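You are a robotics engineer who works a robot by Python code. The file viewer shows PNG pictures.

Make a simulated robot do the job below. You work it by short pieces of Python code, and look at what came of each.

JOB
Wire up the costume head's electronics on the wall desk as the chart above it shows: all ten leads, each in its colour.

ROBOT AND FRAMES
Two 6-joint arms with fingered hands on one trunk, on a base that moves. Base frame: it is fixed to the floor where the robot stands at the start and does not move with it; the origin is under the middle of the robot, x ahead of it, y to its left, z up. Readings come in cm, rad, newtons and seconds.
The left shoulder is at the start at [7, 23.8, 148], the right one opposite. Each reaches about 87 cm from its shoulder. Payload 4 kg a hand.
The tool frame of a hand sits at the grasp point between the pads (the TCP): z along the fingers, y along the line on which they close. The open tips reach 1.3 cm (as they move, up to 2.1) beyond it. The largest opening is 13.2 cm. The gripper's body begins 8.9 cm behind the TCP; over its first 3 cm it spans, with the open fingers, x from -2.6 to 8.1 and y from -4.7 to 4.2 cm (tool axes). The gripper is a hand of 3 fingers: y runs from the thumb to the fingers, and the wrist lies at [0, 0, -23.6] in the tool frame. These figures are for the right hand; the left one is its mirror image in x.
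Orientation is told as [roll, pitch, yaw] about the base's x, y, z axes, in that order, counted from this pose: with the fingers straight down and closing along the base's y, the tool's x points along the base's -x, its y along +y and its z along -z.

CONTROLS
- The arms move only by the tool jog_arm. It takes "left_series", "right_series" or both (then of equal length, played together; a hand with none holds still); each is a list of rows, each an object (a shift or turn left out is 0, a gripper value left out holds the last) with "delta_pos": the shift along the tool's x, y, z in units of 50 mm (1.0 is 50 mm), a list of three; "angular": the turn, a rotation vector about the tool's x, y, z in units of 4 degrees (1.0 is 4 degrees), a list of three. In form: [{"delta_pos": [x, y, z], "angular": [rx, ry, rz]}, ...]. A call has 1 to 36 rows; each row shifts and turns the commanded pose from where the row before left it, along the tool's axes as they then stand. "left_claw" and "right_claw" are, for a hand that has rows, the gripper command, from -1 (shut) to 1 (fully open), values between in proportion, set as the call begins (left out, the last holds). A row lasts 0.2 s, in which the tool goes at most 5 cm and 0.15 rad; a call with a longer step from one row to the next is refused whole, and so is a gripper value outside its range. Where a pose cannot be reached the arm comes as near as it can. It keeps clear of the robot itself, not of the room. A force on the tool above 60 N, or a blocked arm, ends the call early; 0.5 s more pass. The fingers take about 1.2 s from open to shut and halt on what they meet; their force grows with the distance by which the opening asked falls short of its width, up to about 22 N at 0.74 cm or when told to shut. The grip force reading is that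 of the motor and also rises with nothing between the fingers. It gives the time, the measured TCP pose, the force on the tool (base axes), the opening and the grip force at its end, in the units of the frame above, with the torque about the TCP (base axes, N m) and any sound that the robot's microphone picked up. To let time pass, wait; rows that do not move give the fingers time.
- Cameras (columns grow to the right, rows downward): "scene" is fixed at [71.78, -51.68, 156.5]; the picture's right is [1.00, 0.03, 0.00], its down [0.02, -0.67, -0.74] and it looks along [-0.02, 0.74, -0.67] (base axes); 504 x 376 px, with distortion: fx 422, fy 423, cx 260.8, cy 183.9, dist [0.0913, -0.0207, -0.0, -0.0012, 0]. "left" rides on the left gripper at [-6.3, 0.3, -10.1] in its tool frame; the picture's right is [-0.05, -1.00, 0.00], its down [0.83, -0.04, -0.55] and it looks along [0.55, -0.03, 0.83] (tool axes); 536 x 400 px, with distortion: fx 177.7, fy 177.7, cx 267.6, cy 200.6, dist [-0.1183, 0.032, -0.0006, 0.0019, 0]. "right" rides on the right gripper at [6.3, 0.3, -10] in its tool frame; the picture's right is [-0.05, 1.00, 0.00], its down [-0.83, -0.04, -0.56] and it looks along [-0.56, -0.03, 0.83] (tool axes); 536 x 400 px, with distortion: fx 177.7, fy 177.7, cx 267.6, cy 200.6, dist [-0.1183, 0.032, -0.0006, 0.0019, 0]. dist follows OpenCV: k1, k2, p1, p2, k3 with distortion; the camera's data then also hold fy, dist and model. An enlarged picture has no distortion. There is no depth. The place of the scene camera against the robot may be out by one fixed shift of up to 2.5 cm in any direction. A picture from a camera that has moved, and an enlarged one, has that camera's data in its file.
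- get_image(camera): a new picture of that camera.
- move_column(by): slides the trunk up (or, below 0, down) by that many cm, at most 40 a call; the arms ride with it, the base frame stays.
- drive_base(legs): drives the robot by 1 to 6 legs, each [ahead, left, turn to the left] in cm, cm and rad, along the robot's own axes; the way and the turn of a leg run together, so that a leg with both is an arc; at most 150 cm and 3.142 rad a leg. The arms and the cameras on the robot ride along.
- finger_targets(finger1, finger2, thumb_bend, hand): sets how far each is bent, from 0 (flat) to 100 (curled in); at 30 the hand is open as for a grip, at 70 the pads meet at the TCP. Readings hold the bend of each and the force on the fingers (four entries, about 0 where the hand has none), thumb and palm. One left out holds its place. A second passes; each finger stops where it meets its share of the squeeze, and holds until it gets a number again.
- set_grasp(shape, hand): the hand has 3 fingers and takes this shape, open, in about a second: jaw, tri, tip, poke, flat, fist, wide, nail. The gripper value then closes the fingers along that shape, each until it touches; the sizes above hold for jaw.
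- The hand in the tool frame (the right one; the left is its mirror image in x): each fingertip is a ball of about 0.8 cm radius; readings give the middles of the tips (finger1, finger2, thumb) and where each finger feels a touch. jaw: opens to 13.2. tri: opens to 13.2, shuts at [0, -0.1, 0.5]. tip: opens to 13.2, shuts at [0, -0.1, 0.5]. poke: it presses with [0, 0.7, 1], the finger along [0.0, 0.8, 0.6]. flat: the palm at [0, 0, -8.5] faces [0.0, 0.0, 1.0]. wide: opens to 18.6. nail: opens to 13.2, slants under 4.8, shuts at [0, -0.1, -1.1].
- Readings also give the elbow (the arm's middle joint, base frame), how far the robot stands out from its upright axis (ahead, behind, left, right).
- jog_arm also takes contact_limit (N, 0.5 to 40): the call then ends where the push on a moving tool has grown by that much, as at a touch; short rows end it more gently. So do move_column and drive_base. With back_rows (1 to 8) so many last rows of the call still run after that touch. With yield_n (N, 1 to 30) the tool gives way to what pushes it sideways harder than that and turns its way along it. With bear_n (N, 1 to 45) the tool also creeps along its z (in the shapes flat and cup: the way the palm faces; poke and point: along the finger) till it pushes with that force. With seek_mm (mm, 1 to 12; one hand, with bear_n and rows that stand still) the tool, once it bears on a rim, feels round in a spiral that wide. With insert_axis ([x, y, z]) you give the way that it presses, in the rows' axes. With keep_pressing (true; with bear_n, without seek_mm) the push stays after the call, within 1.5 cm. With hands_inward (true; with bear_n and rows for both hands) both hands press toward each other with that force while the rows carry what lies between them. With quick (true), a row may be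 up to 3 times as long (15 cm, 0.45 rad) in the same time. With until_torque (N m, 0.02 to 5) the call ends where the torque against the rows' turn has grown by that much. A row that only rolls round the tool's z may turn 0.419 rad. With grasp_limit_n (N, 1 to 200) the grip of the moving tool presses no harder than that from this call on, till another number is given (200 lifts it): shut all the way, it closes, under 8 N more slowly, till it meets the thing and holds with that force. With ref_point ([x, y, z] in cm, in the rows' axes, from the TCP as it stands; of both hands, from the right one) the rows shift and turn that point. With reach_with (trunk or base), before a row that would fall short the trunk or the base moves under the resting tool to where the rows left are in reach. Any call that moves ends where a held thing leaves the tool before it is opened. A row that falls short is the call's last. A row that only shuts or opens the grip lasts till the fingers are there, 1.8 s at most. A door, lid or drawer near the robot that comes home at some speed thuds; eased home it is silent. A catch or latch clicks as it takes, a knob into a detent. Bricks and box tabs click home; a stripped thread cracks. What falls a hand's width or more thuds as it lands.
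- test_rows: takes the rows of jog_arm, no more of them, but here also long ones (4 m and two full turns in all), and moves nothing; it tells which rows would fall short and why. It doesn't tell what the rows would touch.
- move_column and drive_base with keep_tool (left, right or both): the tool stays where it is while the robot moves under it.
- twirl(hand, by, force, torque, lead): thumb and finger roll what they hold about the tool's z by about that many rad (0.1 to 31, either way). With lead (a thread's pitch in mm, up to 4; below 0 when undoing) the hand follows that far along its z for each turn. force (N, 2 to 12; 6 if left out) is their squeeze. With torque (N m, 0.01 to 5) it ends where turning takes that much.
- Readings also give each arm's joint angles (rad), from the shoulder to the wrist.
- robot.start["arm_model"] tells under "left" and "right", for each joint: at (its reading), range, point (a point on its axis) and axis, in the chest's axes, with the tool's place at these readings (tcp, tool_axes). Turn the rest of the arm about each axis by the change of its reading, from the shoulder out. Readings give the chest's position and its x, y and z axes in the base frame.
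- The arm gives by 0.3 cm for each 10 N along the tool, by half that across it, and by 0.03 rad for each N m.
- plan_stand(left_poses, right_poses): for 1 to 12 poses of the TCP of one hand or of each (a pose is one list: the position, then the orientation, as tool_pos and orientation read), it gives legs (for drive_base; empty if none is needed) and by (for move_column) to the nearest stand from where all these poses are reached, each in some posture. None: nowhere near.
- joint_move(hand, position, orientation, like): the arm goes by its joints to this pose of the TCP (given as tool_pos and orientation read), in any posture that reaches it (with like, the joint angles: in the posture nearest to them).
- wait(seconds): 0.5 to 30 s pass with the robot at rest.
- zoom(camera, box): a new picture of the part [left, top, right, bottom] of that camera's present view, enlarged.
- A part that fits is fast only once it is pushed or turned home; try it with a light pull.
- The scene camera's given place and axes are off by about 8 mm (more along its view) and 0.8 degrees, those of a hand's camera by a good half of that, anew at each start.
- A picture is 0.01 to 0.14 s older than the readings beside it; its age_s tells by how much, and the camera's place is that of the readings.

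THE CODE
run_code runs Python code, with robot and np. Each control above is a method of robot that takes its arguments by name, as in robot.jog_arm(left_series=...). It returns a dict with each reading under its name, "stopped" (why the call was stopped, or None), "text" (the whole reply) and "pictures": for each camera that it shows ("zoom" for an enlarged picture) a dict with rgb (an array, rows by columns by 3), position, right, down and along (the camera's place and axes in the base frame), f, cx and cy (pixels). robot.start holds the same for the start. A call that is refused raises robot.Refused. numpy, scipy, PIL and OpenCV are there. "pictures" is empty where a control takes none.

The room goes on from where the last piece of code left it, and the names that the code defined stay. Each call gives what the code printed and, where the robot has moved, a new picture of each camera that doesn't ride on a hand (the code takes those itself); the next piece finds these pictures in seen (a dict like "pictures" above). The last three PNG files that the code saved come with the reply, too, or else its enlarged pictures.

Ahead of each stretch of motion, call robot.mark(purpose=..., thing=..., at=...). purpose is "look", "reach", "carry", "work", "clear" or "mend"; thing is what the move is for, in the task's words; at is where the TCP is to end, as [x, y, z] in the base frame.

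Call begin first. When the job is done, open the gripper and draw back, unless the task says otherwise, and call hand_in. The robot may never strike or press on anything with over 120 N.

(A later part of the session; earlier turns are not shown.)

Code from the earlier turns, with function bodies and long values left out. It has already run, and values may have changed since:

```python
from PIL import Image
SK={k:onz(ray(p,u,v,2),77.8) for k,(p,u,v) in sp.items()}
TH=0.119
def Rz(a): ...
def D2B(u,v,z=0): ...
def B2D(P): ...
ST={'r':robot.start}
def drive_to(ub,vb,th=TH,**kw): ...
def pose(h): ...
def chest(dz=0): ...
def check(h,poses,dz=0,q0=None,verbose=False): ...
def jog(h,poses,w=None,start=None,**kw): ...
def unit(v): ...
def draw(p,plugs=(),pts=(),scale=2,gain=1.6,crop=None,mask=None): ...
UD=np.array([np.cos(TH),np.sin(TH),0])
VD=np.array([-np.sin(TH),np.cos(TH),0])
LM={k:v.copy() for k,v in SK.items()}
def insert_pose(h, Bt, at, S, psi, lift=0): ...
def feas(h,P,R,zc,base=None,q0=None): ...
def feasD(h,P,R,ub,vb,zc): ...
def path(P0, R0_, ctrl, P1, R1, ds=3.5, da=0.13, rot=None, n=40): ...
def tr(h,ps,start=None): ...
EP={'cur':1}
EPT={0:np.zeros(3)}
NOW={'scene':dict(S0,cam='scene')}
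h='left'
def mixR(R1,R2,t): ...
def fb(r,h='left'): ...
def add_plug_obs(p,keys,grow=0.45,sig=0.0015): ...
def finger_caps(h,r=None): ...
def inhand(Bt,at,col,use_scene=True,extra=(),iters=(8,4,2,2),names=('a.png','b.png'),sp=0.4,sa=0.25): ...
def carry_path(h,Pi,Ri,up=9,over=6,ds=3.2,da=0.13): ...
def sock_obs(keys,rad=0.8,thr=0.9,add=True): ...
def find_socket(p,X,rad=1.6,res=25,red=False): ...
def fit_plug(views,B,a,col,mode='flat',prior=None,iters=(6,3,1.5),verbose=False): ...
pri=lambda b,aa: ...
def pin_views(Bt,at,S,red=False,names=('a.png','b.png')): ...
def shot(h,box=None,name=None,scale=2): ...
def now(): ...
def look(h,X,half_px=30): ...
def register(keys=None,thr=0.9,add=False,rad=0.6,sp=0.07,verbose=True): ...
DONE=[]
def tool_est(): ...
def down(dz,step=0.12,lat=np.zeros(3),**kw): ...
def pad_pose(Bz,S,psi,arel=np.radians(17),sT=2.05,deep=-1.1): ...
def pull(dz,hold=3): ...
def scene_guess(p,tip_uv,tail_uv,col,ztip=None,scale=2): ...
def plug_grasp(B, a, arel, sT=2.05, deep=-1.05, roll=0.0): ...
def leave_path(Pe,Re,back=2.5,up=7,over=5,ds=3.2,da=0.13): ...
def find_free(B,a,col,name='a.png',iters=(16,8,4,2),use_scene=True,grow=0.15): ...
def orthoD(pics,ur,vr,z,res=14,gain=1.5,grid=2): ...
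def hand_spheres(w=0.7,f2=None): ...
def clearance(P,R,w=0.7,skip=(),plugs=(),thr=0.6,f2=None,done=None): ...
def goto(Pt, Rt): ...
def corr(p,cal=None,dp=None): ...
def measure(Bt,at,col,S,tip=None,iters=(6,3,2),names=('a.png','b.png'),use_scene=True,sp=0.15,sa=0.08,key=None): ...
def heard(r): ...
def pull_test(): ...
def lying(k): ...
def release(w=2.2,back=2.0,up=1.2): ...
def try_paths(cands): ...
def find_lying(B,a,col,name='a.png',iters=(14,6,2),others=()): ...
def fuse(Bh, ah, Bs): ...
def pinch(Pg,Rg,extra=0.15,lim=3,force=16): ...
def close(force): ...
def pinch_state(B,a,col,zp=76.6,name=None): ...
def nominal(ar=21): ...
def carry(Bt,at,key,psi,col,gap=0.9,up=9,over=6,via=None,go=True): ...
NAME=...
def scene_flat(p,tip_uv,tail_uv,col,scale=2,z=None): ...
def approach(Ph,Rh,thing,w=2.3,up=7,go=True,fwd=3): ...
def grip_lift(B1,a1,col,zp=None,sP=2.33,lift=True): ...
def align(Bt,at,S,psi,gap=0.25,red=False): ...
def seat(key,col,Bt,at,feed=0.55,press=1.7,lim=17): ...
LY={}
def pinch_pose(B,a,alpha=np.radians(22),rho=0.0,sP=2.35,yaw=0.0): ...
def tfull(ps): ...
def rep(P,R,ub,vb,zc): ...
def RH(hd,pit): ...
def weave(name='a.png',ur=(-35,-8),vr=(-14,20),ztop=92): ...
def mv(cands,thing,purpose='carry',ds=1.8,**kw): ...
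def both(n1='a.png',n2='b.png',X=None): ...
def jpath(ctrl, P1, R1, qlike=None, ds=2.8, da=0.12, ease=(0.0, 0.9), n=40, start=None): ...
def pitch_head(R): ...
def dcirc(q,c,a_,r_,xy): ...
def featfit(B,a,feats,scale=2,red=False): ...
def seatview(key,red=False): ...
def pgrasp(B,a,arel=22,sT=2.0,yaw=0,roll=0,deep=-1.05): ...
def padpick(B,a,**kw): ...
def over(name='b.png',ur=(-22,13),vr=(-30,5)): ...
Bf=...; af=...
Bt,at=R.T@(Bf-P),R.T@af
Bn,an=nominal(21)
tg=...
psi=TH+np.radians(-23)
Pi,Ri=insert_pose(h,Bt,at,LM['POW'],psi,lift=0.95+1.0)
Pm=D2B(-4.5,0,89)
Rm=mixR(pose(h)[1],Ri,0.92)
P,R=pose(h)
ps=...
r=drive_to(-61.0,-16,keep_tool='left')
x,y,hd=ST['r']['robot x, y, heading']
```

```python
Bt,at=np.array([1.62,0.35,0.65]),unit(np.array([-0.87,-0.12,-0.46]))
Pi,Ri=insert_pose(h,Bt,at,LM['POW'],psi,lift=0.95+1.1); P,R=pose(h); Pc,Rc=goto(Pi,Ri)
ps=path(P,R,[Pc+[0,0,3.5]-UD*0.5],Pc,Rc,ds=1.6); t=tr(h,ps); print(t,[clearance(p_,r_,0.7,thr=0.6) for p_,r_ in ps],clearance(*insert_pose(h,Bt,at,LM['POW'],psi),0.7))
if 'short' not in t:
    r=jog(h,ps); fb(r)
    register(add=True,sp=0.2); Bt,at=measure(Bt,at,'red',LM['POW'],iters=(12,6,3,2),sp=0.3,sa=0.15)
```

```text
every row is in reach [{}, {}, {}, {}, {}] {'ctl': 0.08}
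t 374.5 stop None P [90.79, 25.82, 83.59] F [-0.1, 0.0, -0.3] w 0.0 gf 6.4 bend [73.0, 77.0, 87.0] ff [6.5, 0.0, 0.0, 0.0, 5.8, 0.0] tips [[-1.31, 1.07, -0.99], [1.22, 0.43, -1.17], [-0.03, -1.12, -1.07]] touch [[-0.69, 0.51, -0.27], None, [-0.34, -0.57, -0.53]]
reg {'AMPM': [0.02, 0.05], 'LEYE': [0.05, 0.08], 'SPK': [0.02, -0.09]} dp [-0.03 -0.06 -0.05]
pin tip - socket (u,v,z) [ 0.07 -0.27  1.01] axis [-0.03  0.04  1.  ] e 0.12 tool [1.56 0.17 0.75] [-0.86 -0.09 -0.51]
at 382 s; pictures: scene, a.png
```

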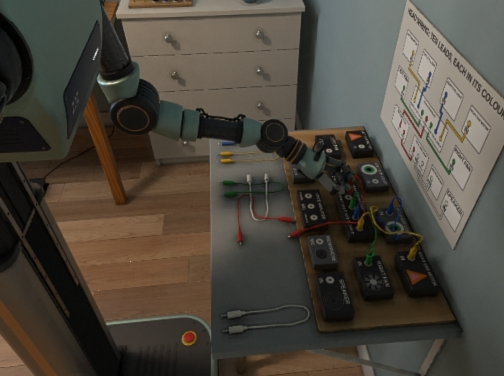

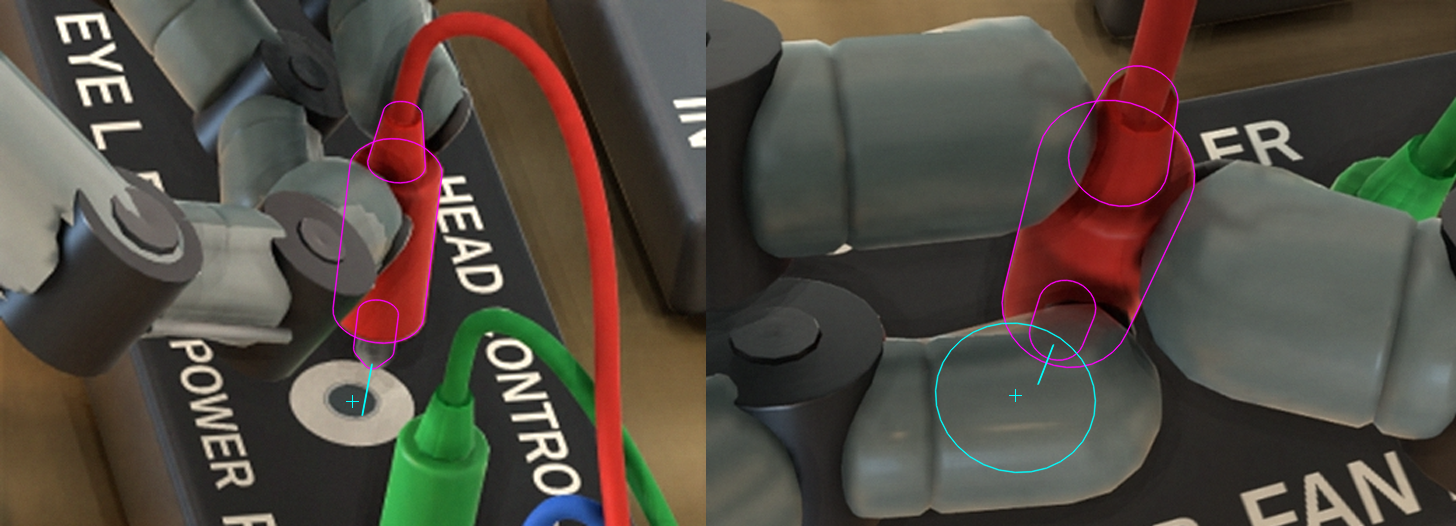

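```python
print(clearance(*insert_pose(h,Bt,at,LM['POW'],psi),0.7))
r=align(Bt,at,NOW['S'],psi,gap=0.25,red=True); fb(r)
register(sp=0.15); Bt,at=measure(Bt,at,'red',LM['POW'],iters=(6,3,2))
```

```text
{'ctl': 0.24}
t 386.9 stop None P [90.77, 25.94, 82.88] F [-0.2, 0.0, -0.9] w 0.0 gf 6.2 bend [73.0, 77.0, 87.0] ff [6.3, 0.0, 0.0, 0.0, 6.0, 0.1] tips [[-1.31, 1.07, -0.99], [1.22, 0.43, -1.17], [-0.03, -1.12, -1.07]] touch [[-0.76, 0.53, -0.37], None, [-0.23, -0.56, -0.44]]
reg {'AMPM': [0.02, 0.1], 'LEYE': [-0.05, 0.11]} dp [-0.01 -0.09  0.04]
pin tip - socket (u,v,z) [ 0.04 -0.03  0.38] axis [-0.01  0.    1.  ] e 0.13 tool [1.57 0.18 0.78] [-0.85 -0.09 -0.51]
at 393 s; pictures: scene, a.png
```

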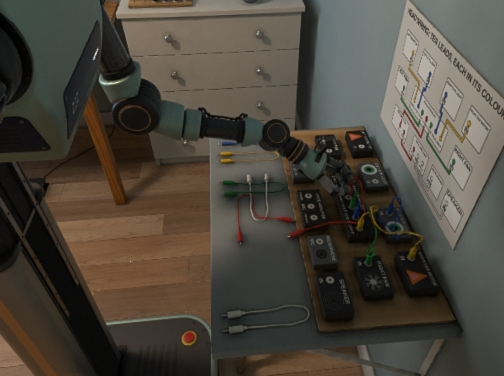

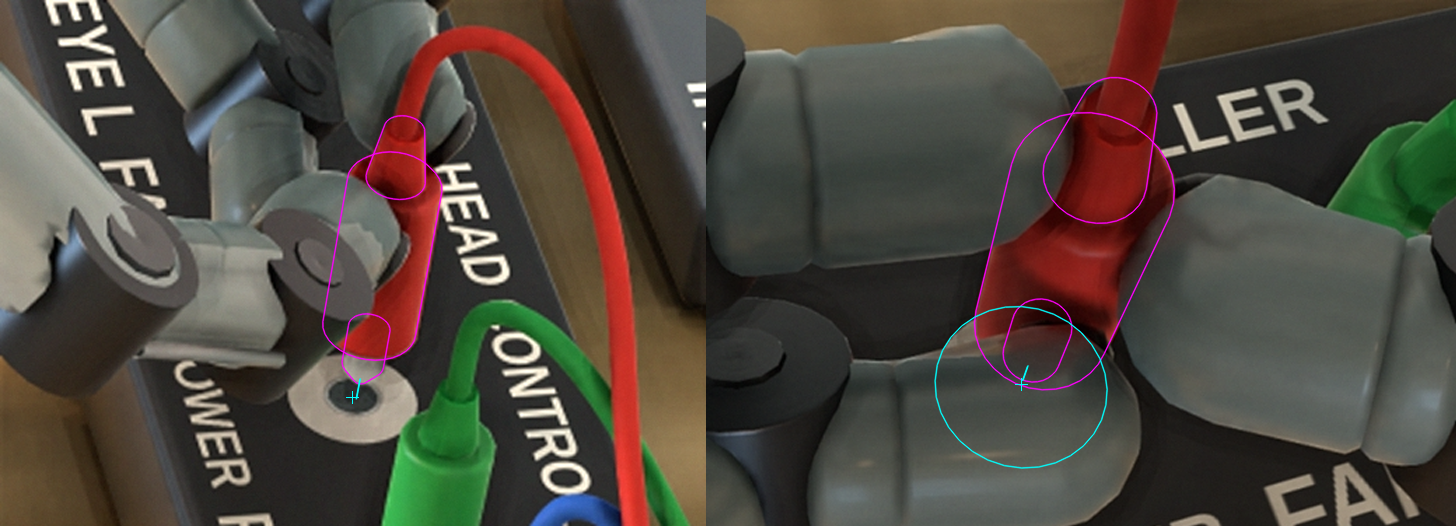

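```python
ok=seat('POW','red',Bt,at,feed=0.4,press=1.3,lim=17); print(ok)
if ok: pull_test(); DONE.append('POW')
seatview('POW',True)
```

```text
feed: depth 0.15 [0.0, -0.4, 2.0] False []
t 397.8 stop None P [90.79, 25.89, 81.43] F [-1.1, -3.5, 10.4] w 0.0 gf 21.9 bend [73.0, 79.0, 88.0] ff [18.0, 0.1, 0.0, 0.0, 21.1, 0.0] tips [[-1.26, 1.08, -1.01], [1.19, -0.07, -1.45], [0.0, -0.94, -1.28]] touch [[-0.7, 0.58, -0.22], None, [0.02, -0.46, -0.47]]
  >> ['heard: snap']
depth 1.07
True
pull F -2.9 moved 0.15 []
at 405 s; pictures: scene, a.png
```

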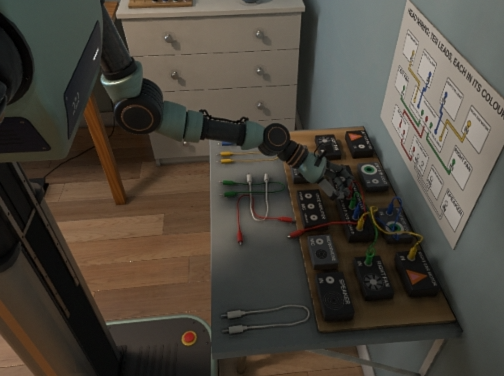

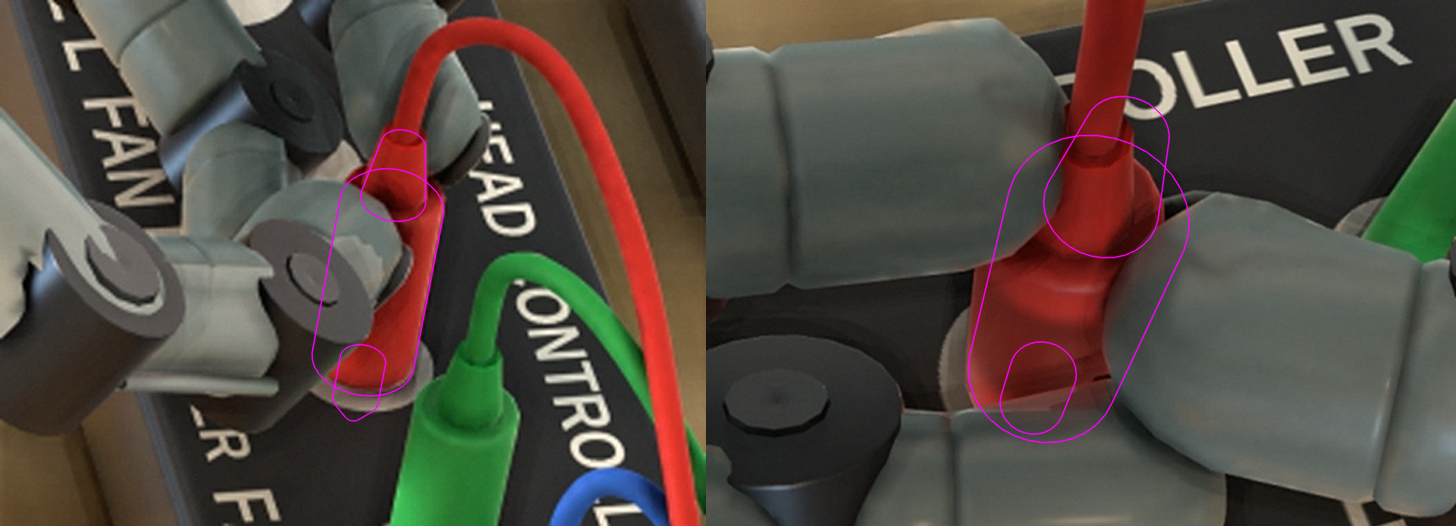

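```python
release(w=2.3)
pz=look('scene',[D2B(-35,-3,76),D2B(-35,18,76),D2B(-13,-3,76),D2B(-13,18,76)],3); Image.fromarray(draw(corr(pz),gain=2.4,scale=2)).save('a.png')
im=orthoD([corr(pz)],(-35,-12),(-6,19),76.3,res=36,gain=2.4); Image.fromarray(im).save('b.png')
```

```text
release None [-0.2, 0.4, -0.7] [0.0, 0.0, 0.0, 0.1, 0.1, 0.0] []
at 409 s; pictures: scene, a.png, b.png
```

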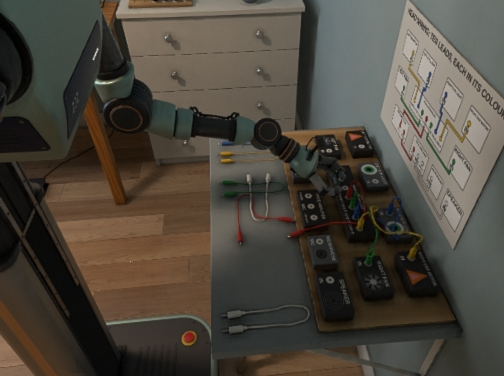

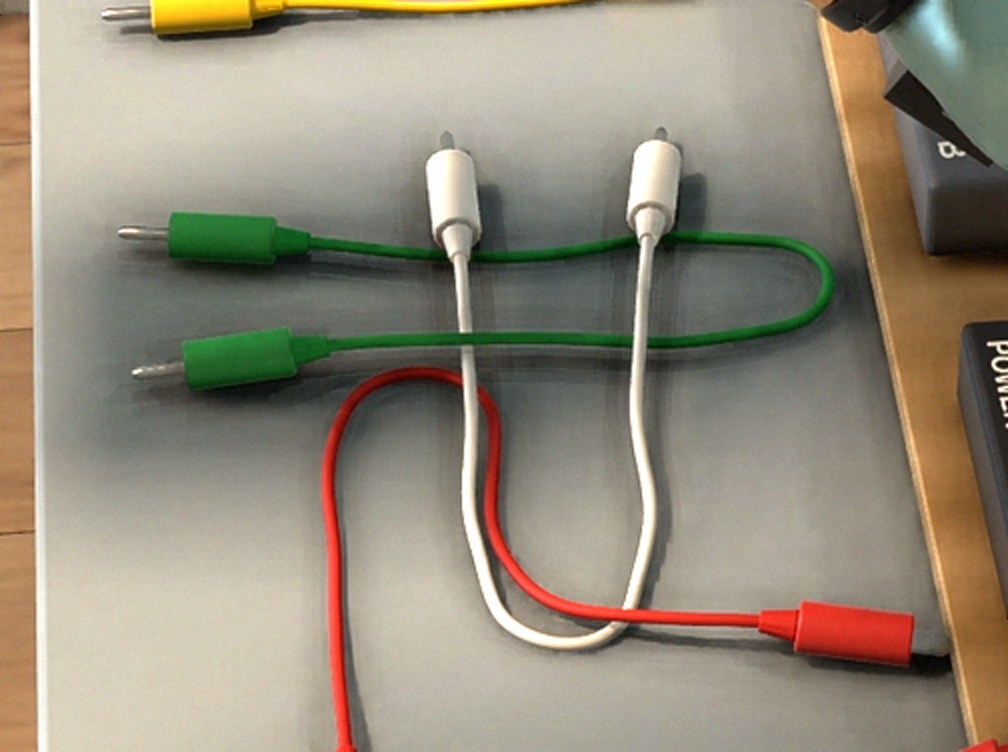

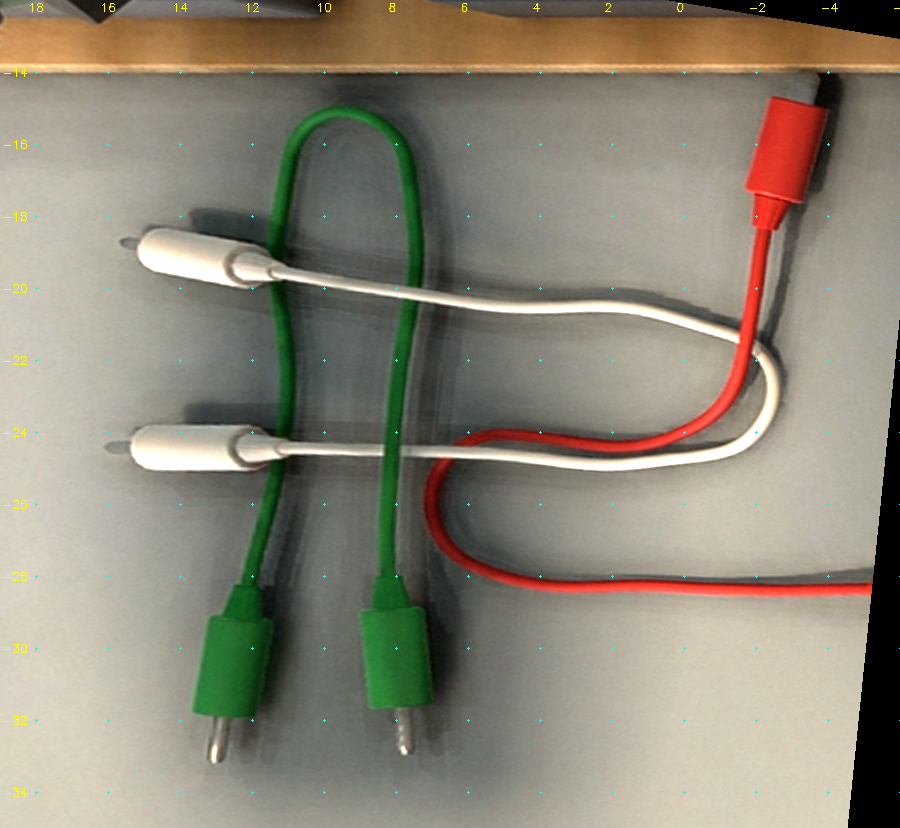

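```python
LY['gC2']=scene_flat(pz,(133,374),(330,345),'green'); LY['gC1']=scene_flat(pz,(118,233),(310,242),'green')
B,a=LY['gC2']; Bo,ao=LY['gC1']
for rho,yaw in ((0,0),(3,-3),(5,-4)):
    Pg,Rg,_,_=pinch_pose(B,a,rho=np.radians(rho),yaw=np.radians(yaw)); print(rho,yaw,clearance(Pg,Rg,2.3,plugs=[('o',(Bo,ao))],thr=1),feas(h,Pg,Rg,chest()[0][2])[0])
q0=[0,0.3,0,1.8,0.2,-1.8,1.6]
for zc in (136.5,143,148):
  for (u,v) in ((-26,12),(-24,18)):
    for hd in (-15,0,20):
        row=[]
        for pit in (100,85,70,55,40):
            zm=[z for z in (88,92,96,100,104,108) if (lambda s:s[1]<0.1 and s[0][1]>-0.1)(feas(h,D2B(u,v,z),RH(hd,pit),zc,q0=q0))]
            row.append((pit,zm[-1] if zm else None))
        print(zc,(u,v),hd,row)
```

```text
scene [-31.59   7.54  76.6 ] heading 5.8 len 5.00 (5.02) e 0.08
scene [-31.79  12.42  76.6 ] heading -10.3 len 5.00 (5.02) e 0.13
0 0 {'desk': 0.2, 'po': -0.34} [-0.02  0.04  0.    1.49  0.08 -1.85  1.68]
3 -3 {'desk': 0.29, 'po': -0.08} [-0.02 -0.    0.    1.49 -0.03 -1.86  1.63]
5 -4 {'desk': 0.34, 'po': 0.06} [-0.02 -0.03  0.    1.48 -0.09 -1.85  1.62]
136.5 (-26, 12) -15 [(100, None), (85, 96), (70, 100), (55, 96), (40, 96)]
136.5 (-26, 12) 0 [(100, None), (85, 96), (70, 100), (55, 96), (40, 96)]
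136.5 (-26, 12) 20 [(100, 88), (85, 92), (70, 100), (55, 96), (40, 88)]
136.5 (-24, 18) -15 [(100, 88), (85, 108), (70, 96), (55, 92), (40, 92)]
136.5 (-24, 18) 0 [(100, 88), (85, 108), (70, 100), (55, 96), (40, 96)]
136.5 (-24, 18) 20 [(100, 92), (85, 108), (70, 104), (55, 100), (40, 100)]
143 (-26, 12) -15 [(100, 92), (85, 100), (70, 108), (55, 104), (40, 104)]
143 (-26, 12) 0 [(100, 92), (85, 100), (70, 104), (55, 100), (40, 104)]
143 (-26, 12) 20 [(100, 92), (85, 100), (70, 104), (55, 100), (40, 96)]
143 (-24, 18) -15 [(100, 92), (85, 108), (70, 104), (55, 100), (40, 96)]
143 (-24, 18) 0 [(100, 96), (85, 108), (70, 104), (55, 100), (40, 100)]
143 (-24, 18) 20 [(100, 96), (85, 108), (70, 108), (55, 104), (40, 104)]
148 (-26, 12) -15 [(100, 96), (85, 108), (70, 108), (55, 108), (40, 108)]
148 (-26, 12) 0 [(100, 96), (85, 108), (70, 108), (55, 108), (40, 108)]
148 (-26, 12) 20 [(100, 96), (85, 104), (70, 108), (55, 108), (40, 100)]
148 (-24, 18) -15 [(100, 100), (85, 108), (70, 108), (55, 104), (40, 104)]
148 (-24, 18) 0 [(100, 100), (85, 108), (70, 108), (55, 108), (40, 108)]
148 (-24, 18) 20 [(100, 100), (85, 108), (70, 108), (55, 108), (40, 108)]
at 409 s; pictures: none, as the robot has not moved
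```

```python
Pg,Rg,_,_=pinch_pose(B,a,rho=np.radians(8),yaw=np.radians(-5)); print(clearance(Pg,Rg,2.3,plugs=[('o',(Bo,ao))],thr=1),feas(h,Pg,Rg,chest()[0][2])[0])
ps=path(*pose(h),[pose(h)[0]+[0,0,7],Pg+[0,0,8]+UD*2],Pg+[0,0,2.8],Rg,ds=3.4)+[(Pg-[0,0,0.4],Rg)]; t=tr(h,ps); print(t)
if 'short' not in t:
    r=approach(Pg+[0,0,2.8],Rg,'green lead, right plug')
    if r is not None: (B1,a1),(Bo1,ao1)=find_lying(B,a,'green',others=[('green',(Bo,ao))],iters=(10,5,2))
```

```text
{'desk': 0.42, 'po': 0.26} [-0.02 -0.06  0.    1.48 -0.18 -1.85  1.61]
every row is in reach
rows 12 maxstep 0.33 clear []
t 416.8 stop None P [60.0, 29.85, 79.32] F [-0.1, -0.2, 0.2] w 2.27 gf 0.0 bend [68.0, 68.0, 52.0] ff [0.1, 0.1, 0.0, 0.0, 0.1, 0.0] tips [[-1.09, 2.01, -1.07], [1.25, 1.83, -1.11], [0.04, -2.11, -1.23]] touch None
green [-31.47   7.48  76.6 ] moved [ 0.12 -0.06] heading 0.9 e 0.31
green [-31.66  12.31  76.6 ] moved [ 0.13 -0.11] heading -10.1 e 0.21
at 418 s; pictures: scene, a.png
```

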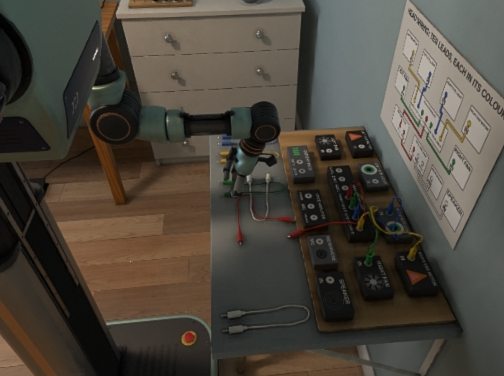

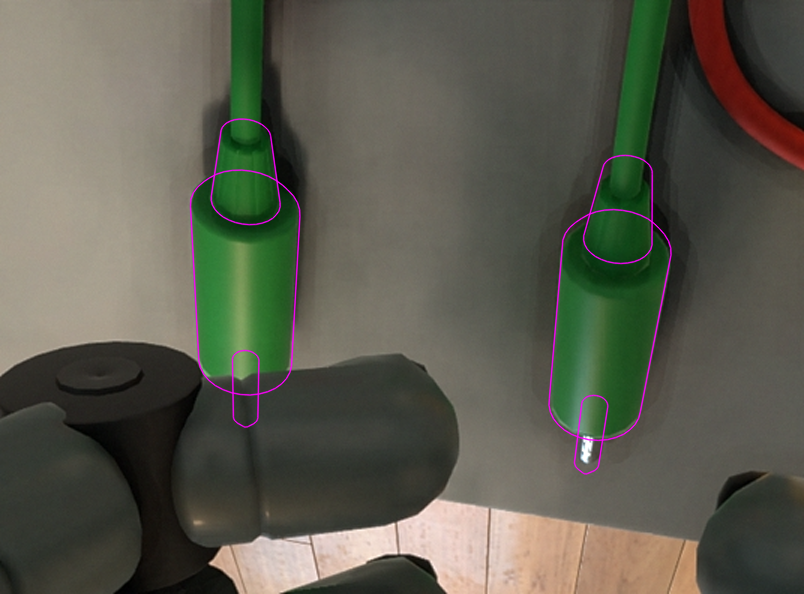

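```python
Bf,af=find_free(B1,unit(a1+[0,0,0.1]),'green',iters=(8,4,3,2),name='b.png')
Pg,Rg,_,_=pinch_pose(Bf,af,rho=np.radians(8),yaw=np.radians(-2)); print(pitch_head(Rg),clearance(Pg-[0,0,0.4],Rg,2.3,plugs=[('o',(Bo1,ao1))],thr=1))
```

```text
plug [-31.54   7.51  76.62] heading 0.0 tilt 1.6 tip z 76.58 e 0.34
(68, -2) {'desk': 0.13, 'po': -0.01}
at 423 s; pictures: b.png
```

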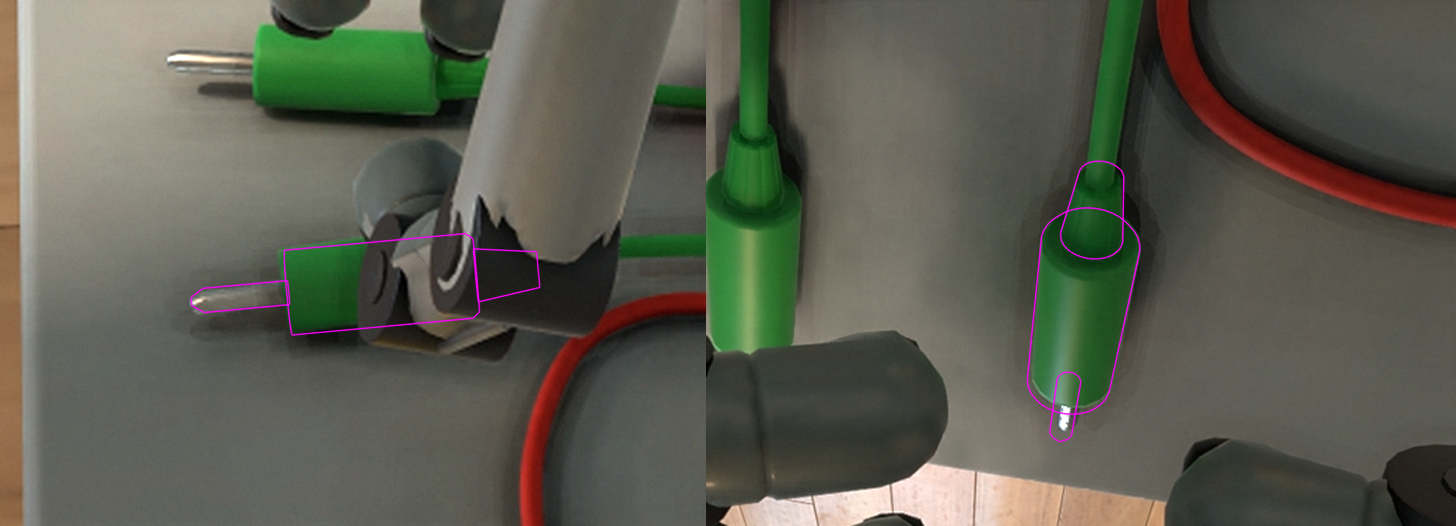

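```python
Bm=D2B(-31.57,7.5,76.6); am=Rz(TH)@np.array([np.cos(np.radians(5)),0,np.sin(np.radians(5))])
Pg,Rg,_,_=pinch_pose(Bm,am,rho=np.radians(8),yaw=np.radians(-3)); print(clearance(Pg-[0,0,0.45],Rg,2.3,plugs=[('o',(Bo1,ao1))],thr=1))
r=pinch(Pg,Rg,extra=0.7,lim=2.5)
P,R=tool_est(); c=P+R@[-0.58,-0.05,-0.3]; print('pinch pt',B2D(c))
pa=look('left',[Bm-am*1.6,Bm+am*4],25); Image.fromarray(draw(corr(pa,dp=NOW['dp']),[(Bm,am,False)],gain=2.0,scale=1.5)).save('a.png')
```

```text
{'desk': 0.2, 'po': 0.12}
t 430.6 stop None P [60.02, 29.88, 76.17] F [0.8, 0.3, 1.3] w 2.29 gf 0.0 bend [68.0, 68.0, 52.0] ff [0.0, 0.1, 0.0, 0.1, 1.1, 0.1] tips [[-1.09, 2.01, -1.07], [1.25, 1.83, -1.11], [0.04, -2.11, -1.23]] touch [None, None, [-0.48, -2.28, -0.35]]
pose err [-0.14  0.05 -0.5 ]
pinch pt [-29.29   7.53  76.33]
at 432 s; pictures: scene, a.png
```

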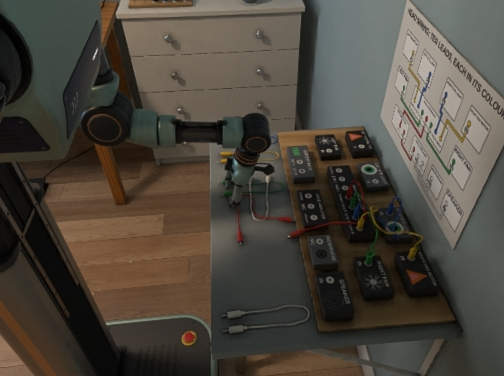

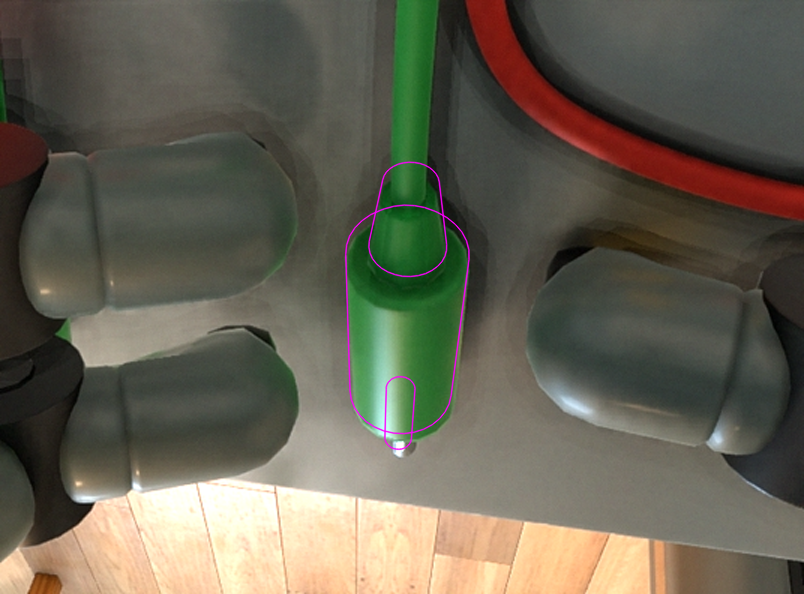

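```python
P,R=pose(h)
r=jog(h,[(P-UD*0.05,R)]*4,w=0,grasp_limit_n=14); fb(r)
P,R=pose(h); r=jog(h,[(P+[0,0,z],R) for z in (0.3,0.9,1.7,2.6)]); fb(r)
if max(r['left_finger forces'])>3:
    P,R=pose(h)
    for P1,R1 in ((D2B(-28,11,94),RH(0,80)),(D2B(-27,12,93),RH(0,75))):
        ps=path(P,R,[D2B(-31,8.5,86)],P1,R1,ds=1.8,rot=[(0.55,mixR(R,R1,0.85))]); t=tr(h,ps); print(len(ps),t[:200])
        if 'short' not in t:
            robot.mark(purpose='carry',thing='green lead, drawn out from under the white one',at=P1.tolist()); r=jog(h,ps); fb(r); break
    pl,pz=both(X=[D2B(-34,-4,76),D2B(-34,20,76),D2B(-13,-4,76),D2B(-13,20,76)])
```

```text
t 437.9 stop None P [59.97, 29.88, 76.1] F [0.14, 0.18, 0.21] w 0.57 gf 13.8 bend [74.0, 73.0, 89.0] ff [4.2, 6.9, 0.0, 0.0, 11.5, 0.0] tips [[-1.21, 0.9, -1.22], [1.16, 0.99, -1.03], [0.0, -1.24, -1.16]] touch [[-0.98, 0.27, -1.13], [0.83, 0.49, -0.39], [0.32, -0.66, -0.7]]
t 439.4 stop None P [60.19, 29.9, 78.82] F [0.0, 0.0, 0.0] w 0.56 gf 13.6 bend [74.0, 73.0, 89.0] ff [4.6, 6.9, 0.0, 0.1, 11.7, 0.0] tips [[-1.21, 0.9, -1.22], [1.16, 0.99, -1.03], [0.0, -1.24, -1.16]] touch [[-0.94, 0.3, -1.13], [0.84, 0.48, -0.47], [0.19, -0.7, -0.68]]
9 every row is in reach
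t 443.0 stop None P [61.29, 33.66, 93.81] F [0.2, -0.5, -0.1] w 0.52 gf 13.6 bend [74.0, 73.0, 89.0] ff [4.7, 7.0, 0.0, 0.0, 11.7, 0.0] tips [[-1.21, 0.9, -1.22], [1.16, 0.99, -1.03], [0.0, -1.24, -1.16]] touch [[-0.98, 0.3, -1.03], [0.82, 0.56, -0.41], [0.17, -0.7, -0.71]]
at 444 s; pictures: scene, a.png, b.png
```

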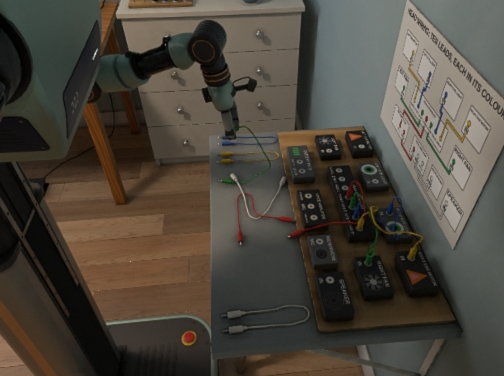

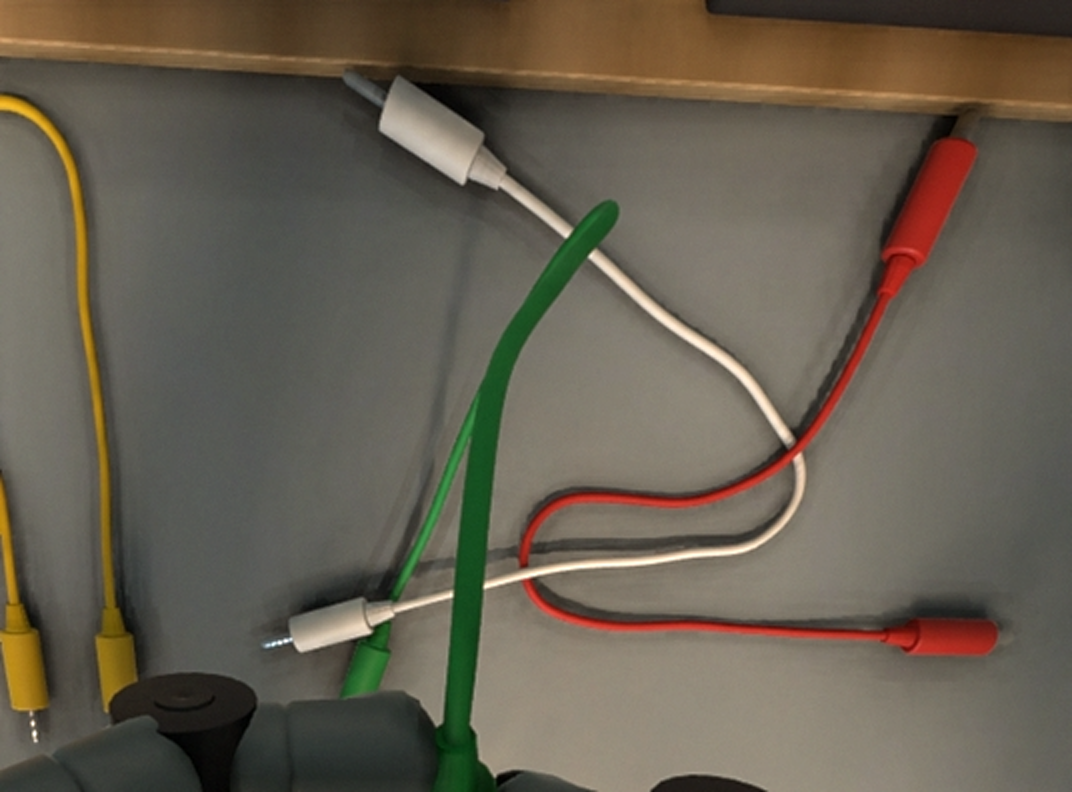

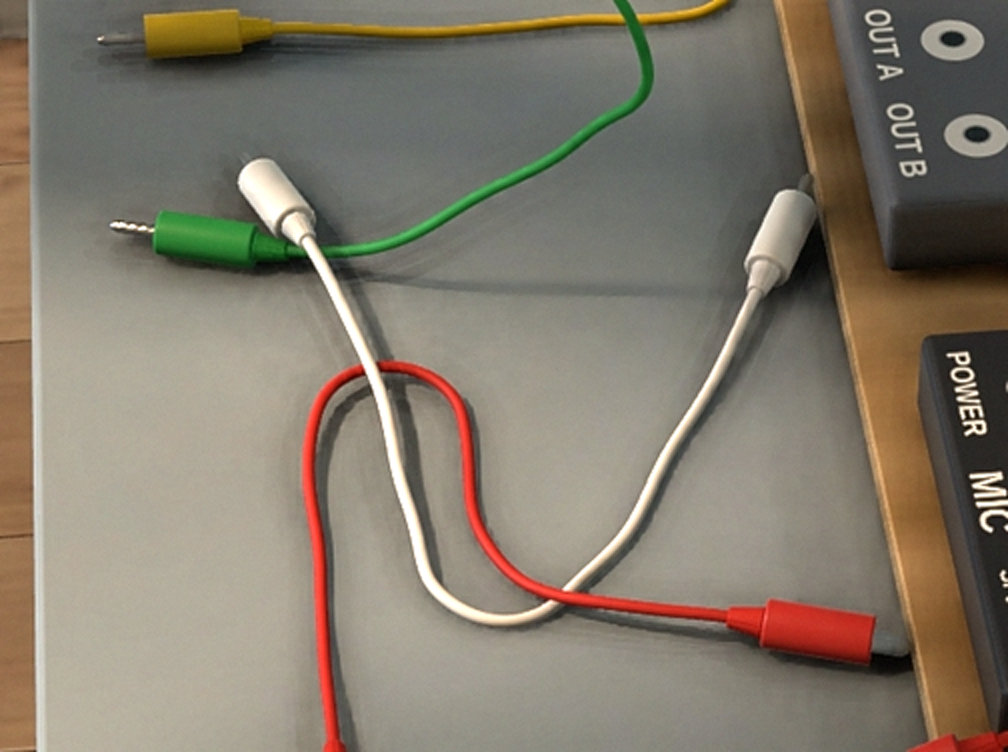

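```python
P,R=pose(h); print(ST['r']['left_joint angles'])
for P1,R1 in ((D2B(-27,15,104),RH(0,82)),(D2B(-26,16,104),RH(5,82)),(D2B(-25,17,104),RH(10,80)),(D2B(-24,18,104),RH(15,78)),(D2B(-24,18,104),RH(20,70)),(D2B(-24,18,104),RH(0,85))):
    ps=path(P,R,[P*0.4+P1*0.6-[0,0,2]],P1,R1,ds=1.6); print(B2D(P1),len(ps),tr(h,ps)[:170],check(h,ps))
```

```text
[-0.344, 0.342, 0.0, 2.365, 0.307, -1.813, 1.82]
[-27.  15. 104.] 7 every row is in reach (np.float64(0.0), np.float64(0.054), np.float64(0.09), array([-0.16,  0.96,  0.  ,  2.46,  0.94, -1.82,  2.29]))
[-26.  16. 104.] 8 every row is in reach (np.float64(0.0), np.float64(0.093), np.float64(0.08), array([-0.13,  0.96,  0.  ,  2.42,  0.94, -1.82,  2.35]))
[-25.  17. 104.] 8 every row is in reach (np.float64(0.0), np.float64(0.108), np.float64(0.09), array([-0.14,  1.01,  0.  ,  2.41,  0.93, -1.76,  2.43]))
[-24.  18. 104.] 9 every row is in reach (np.float64(0.0), np.float64(0.124), np.float64(0.09), array([-0.15,  1.03,  0.  ,  2.39,  0.91, -1.72,  2.51]))
[-24.  18. 104.] 9 every row is in reach (np.float64(0.0), np.float64(0.032), np.float64(0.1), array([-0.27,  1.1 ,  0.  ,  2.48,  0.75, -1.61,  2.68]))
[-24.  18. 104.] 9 every row is in reach (np.float64(0.0), np.float64(0.134), np.float64(0.09), array([-0.04,  0.93,  0.  ,  2.29,  0.99, -1.87,  2.17]))
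at 444 s; pictures: scene
```

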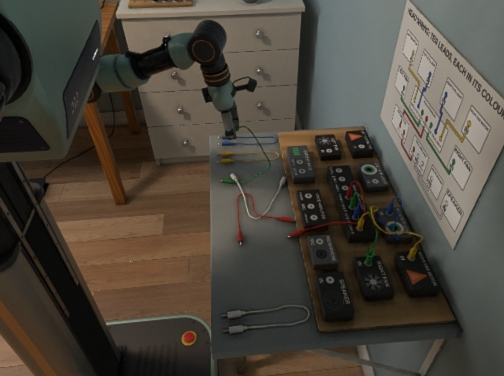

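```python
P,R=pose(h); P1,R1=D2B(-27,15,104),RH(0,82)
r=mv([(P1,R1,[P*0.4+P1*0.6-[0,0,2]])],'green lead, drawn out from under the white one',ds=1.5)
pl,pz=both(X=[D2B(-34,0,76),D2B(-34,24,76),D2B(-13,0,76),D2B(-13,24,76)])
```

```text
8 every row is in reach
t 446.4 stop None P [61.78, 37.43, 104.08] F [-0.4, 0.3, -0.8] w 0.52 gf 14.0 bend [74.0, 73.0, 89.0] ff [4.9, 7.1, 0.1, 0.0, 11.7, 0.1] tips [[-1.21, 0.9, -1.22], [1.18, 1.0, -1.03], [0.0, -1.24, -1.16]] touch [[-1.08, 0.35, -0.92], [0.85, 0.52, -0.41], [0.16, -0.7, -0.7]]
at 447 s; pictures: scene, a.png, b.png
```

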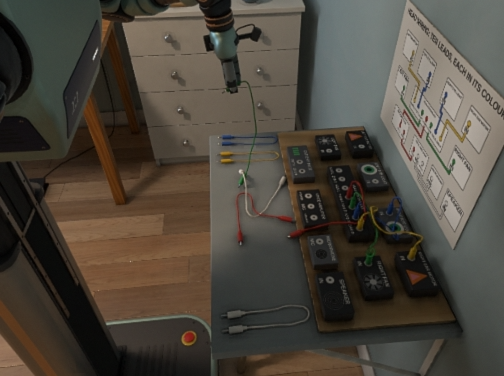

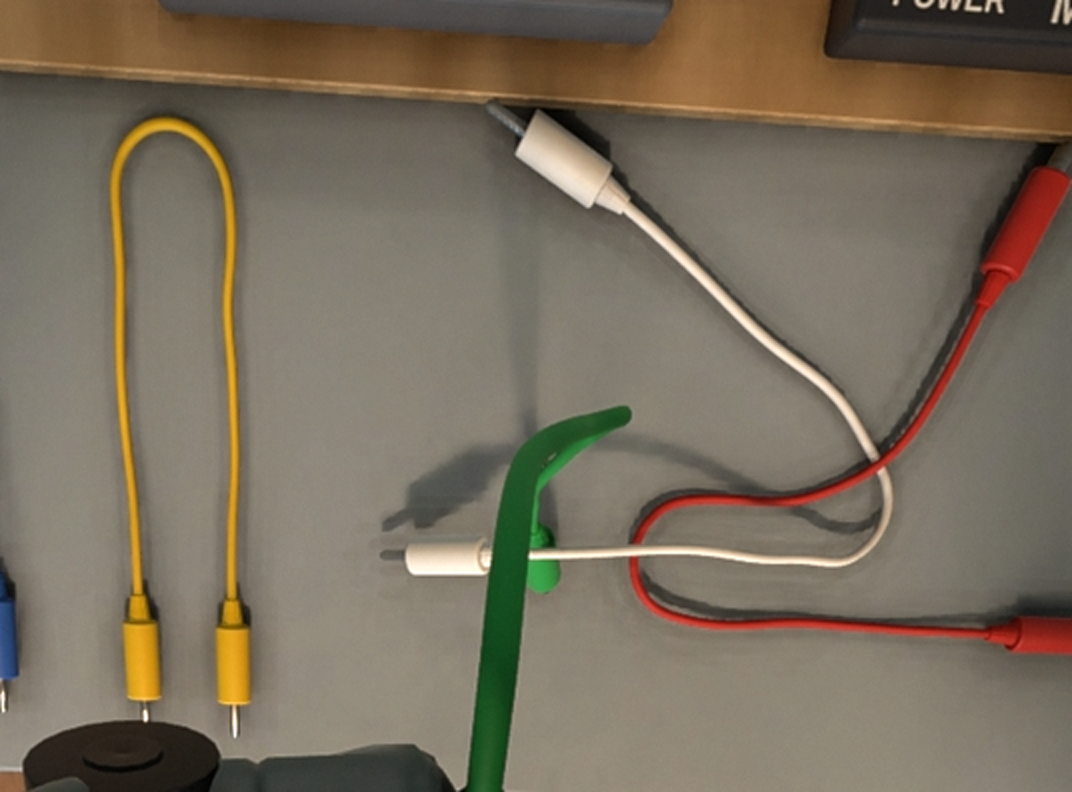

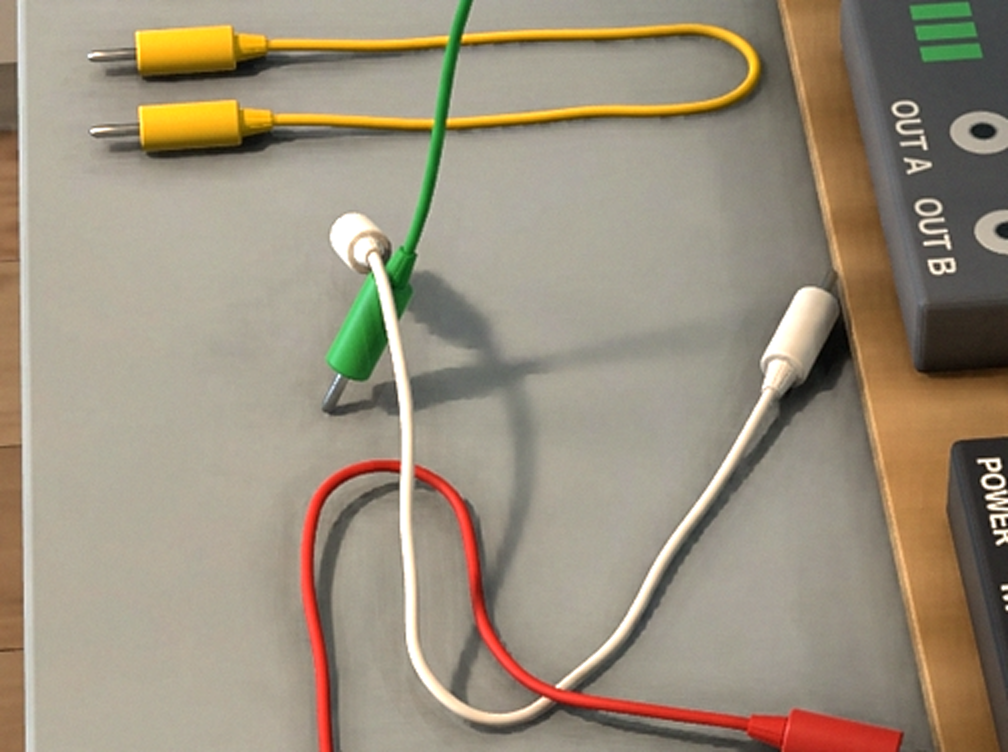

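```python
r=mv([(D2B(-23,17,107),RH(0,78),[D2B(-27,15.5,107.5)]),(D2B(-23,17,106.5),RH(3,80),[D2B(-26,16,107)])],'green lead, drawn out from under the white one',ds=1.0)
pl,pz=both(X=[D2B(-34,0,76),D2B(-34,24,76),D2B(-13,0,76),D2B(-13,24,76)])
```

```text
7 every row is in reach
t 448.9 stop None P [65.98, 40.07, 106.94] F [-0.3, -0.7, 0.0] w 0.52 gf 13.3 bend [74.0, 73.0, 89.0] ff [4.8, 7.1, 0.1, 0.0, 11.8, 0.1] tips [[-1.21, 0.9, -1.22], [1.18, 1.0, -1.03], [0.0, -1.24, -1.16]] touch [[-1.01, 0.29, -0.95], [0.9, 0.46, -0.43], [0.2, -0.71, -0.68]]
at 450 s; pictures: scene, a.png, b.png
```

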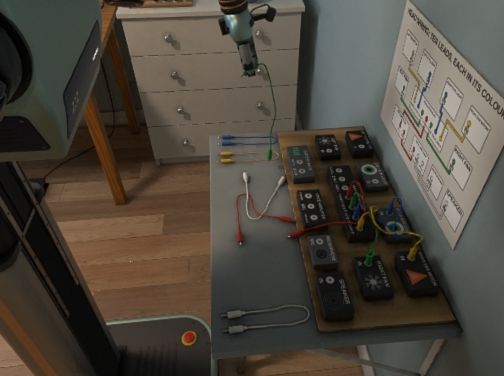

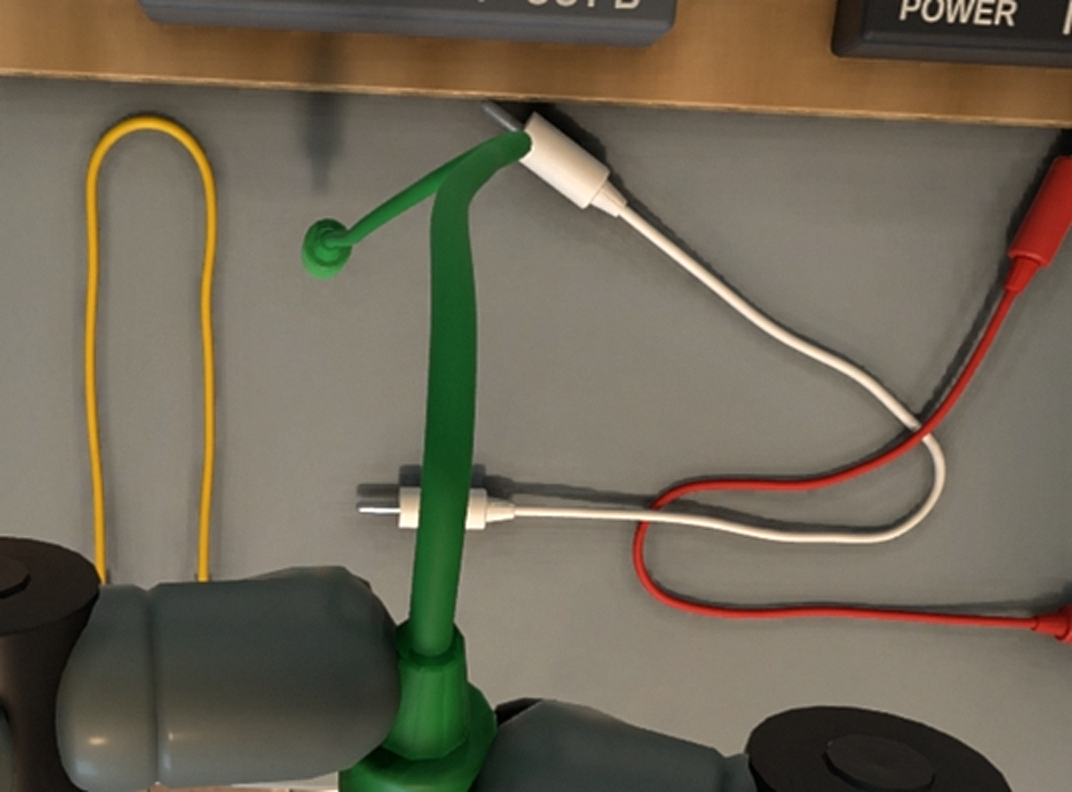

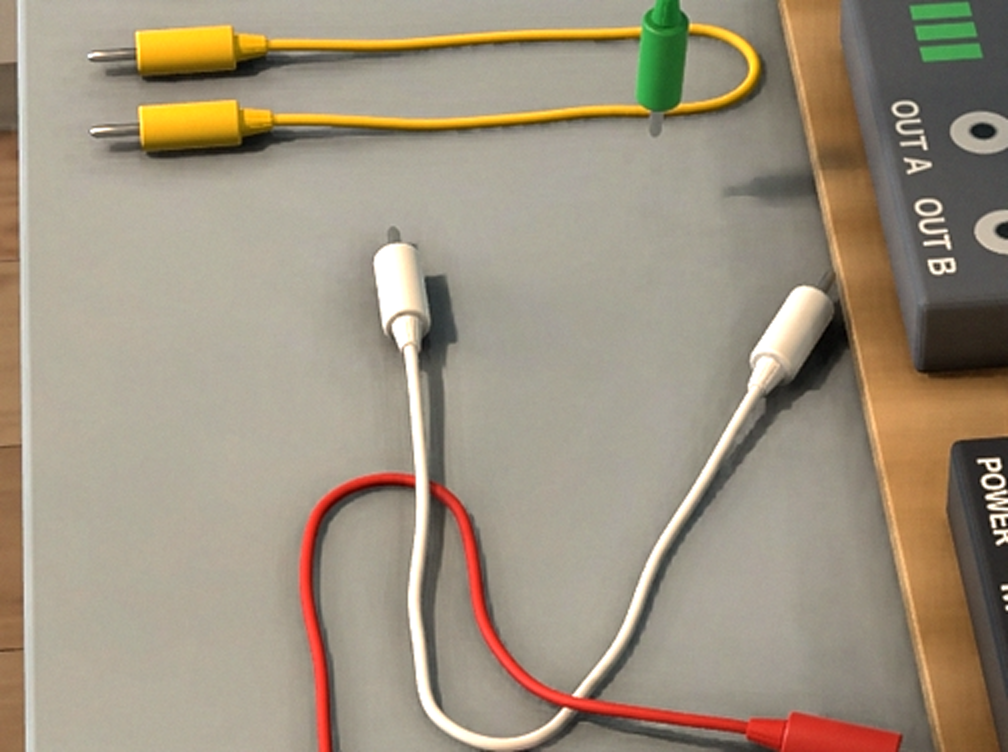

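```python
Bt,at=np.array([1.72,-0.15,0.05]),unit(np.array([-0.92,0.05,-0.39]))
psi=TH+np.radians(-15); Pi,Ri=insert_pose(h,Bt,at,LM['LFAN'],psi,lift=1.4+1.0); P,R=pose(h)
print(clearance(*insert_pose(h,Bt,at,LM['LFAN'],psi),0.7),feas(h,Pi,Ri,chest()[0][2])[0])
c=[path(P,R,[D2B(-25,17,99),D2B(-12,18.5,100),Pi+[0,0,7]-UD*2],Pi,Ri,ds=2.4,rot=[(0.15,mixR(R,Ri,0.03)),(0.88,mixR(R,Ri,0.95))]),path(P,R,[D2B(-23,17,100),D2B(-12,18.5,100),Pi+[0,0,7]-UD*2],Pi,Ri,ds=2.4,rot=[(0.25,mixR(R,Ri,0.05)),(0.88,mixR(R,Ri,0.95))])]
ps=try_paths(c)
if ps:
    print(len(ps),check(h,ps),[(i,c) for i,c in enumerate([clearance(p_,r_,0.7,thr=0.6) for p_,r_ in ps]) if c])
    robot.mark(purpose='carry',thing='green lead, plug to '+NAME['LFAN'],at=(Pi-[0,0,2.4]).tolist()); r=jog(h,ps); fb(r)
    register(add=True,sp=0.15); Bt,at=measure(Bt,at,'green',LM['LFAN'],iters=(12,6,3,2),sp=0.3,sa=0.15)
    pz=over(ur=(-30,13),vr=(0,30))
```

```text
{'LFAN': 0.16} [ 0.1   0.37  0.    1.03  1.88 -0.42 -0.15]
15 (np.float64(0.0), np.float64(0.139), np.float64(0.41), array([ 0.1 ,  0.37,  0.  ,  1.03,  1.88, -0.42, -0.15])) []
t 454.4 stop None P [88.44, 45.52, 83.36] F [0.1, -0.2, -0.9] w 0.52 gf 13.8 bend [75.0, 73.0, 89.0] ff [4.6, 6.7, 0.0, 0.1, 11.5, 0.1] tips [[-1.21, 0.9, -1.22], [1.18, 1.0, -1.03], [0.0, -1.24, -1.16]] touch [[-0.99, 0.28, -1.08], [1.05, 0.49, -0.43], [0.18, -0.73, -0.72]]
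reg {'LEAR': [-0.0, 0.05], 'LEYE': [-0.11, 0.13], 'EARL': [-0.11, 0.18], 'EYEL': [-0.13, 0.19], 'FANL': [-0.13, 0.19]} dp [ 0.05 -0.08  0.07]
socket seen, off [-0.03  0.09] 0.84
pin tip - socket (u,v,z) [ 0.12 -0.28  1.11] axis [ 0.03 -0.03  1.  ] e 0.11 tool [ 1.82 -0.23  0.05] [-0.93  0.02 -0.36]
at 454 s; pictures: scene, a.png, b.png
```

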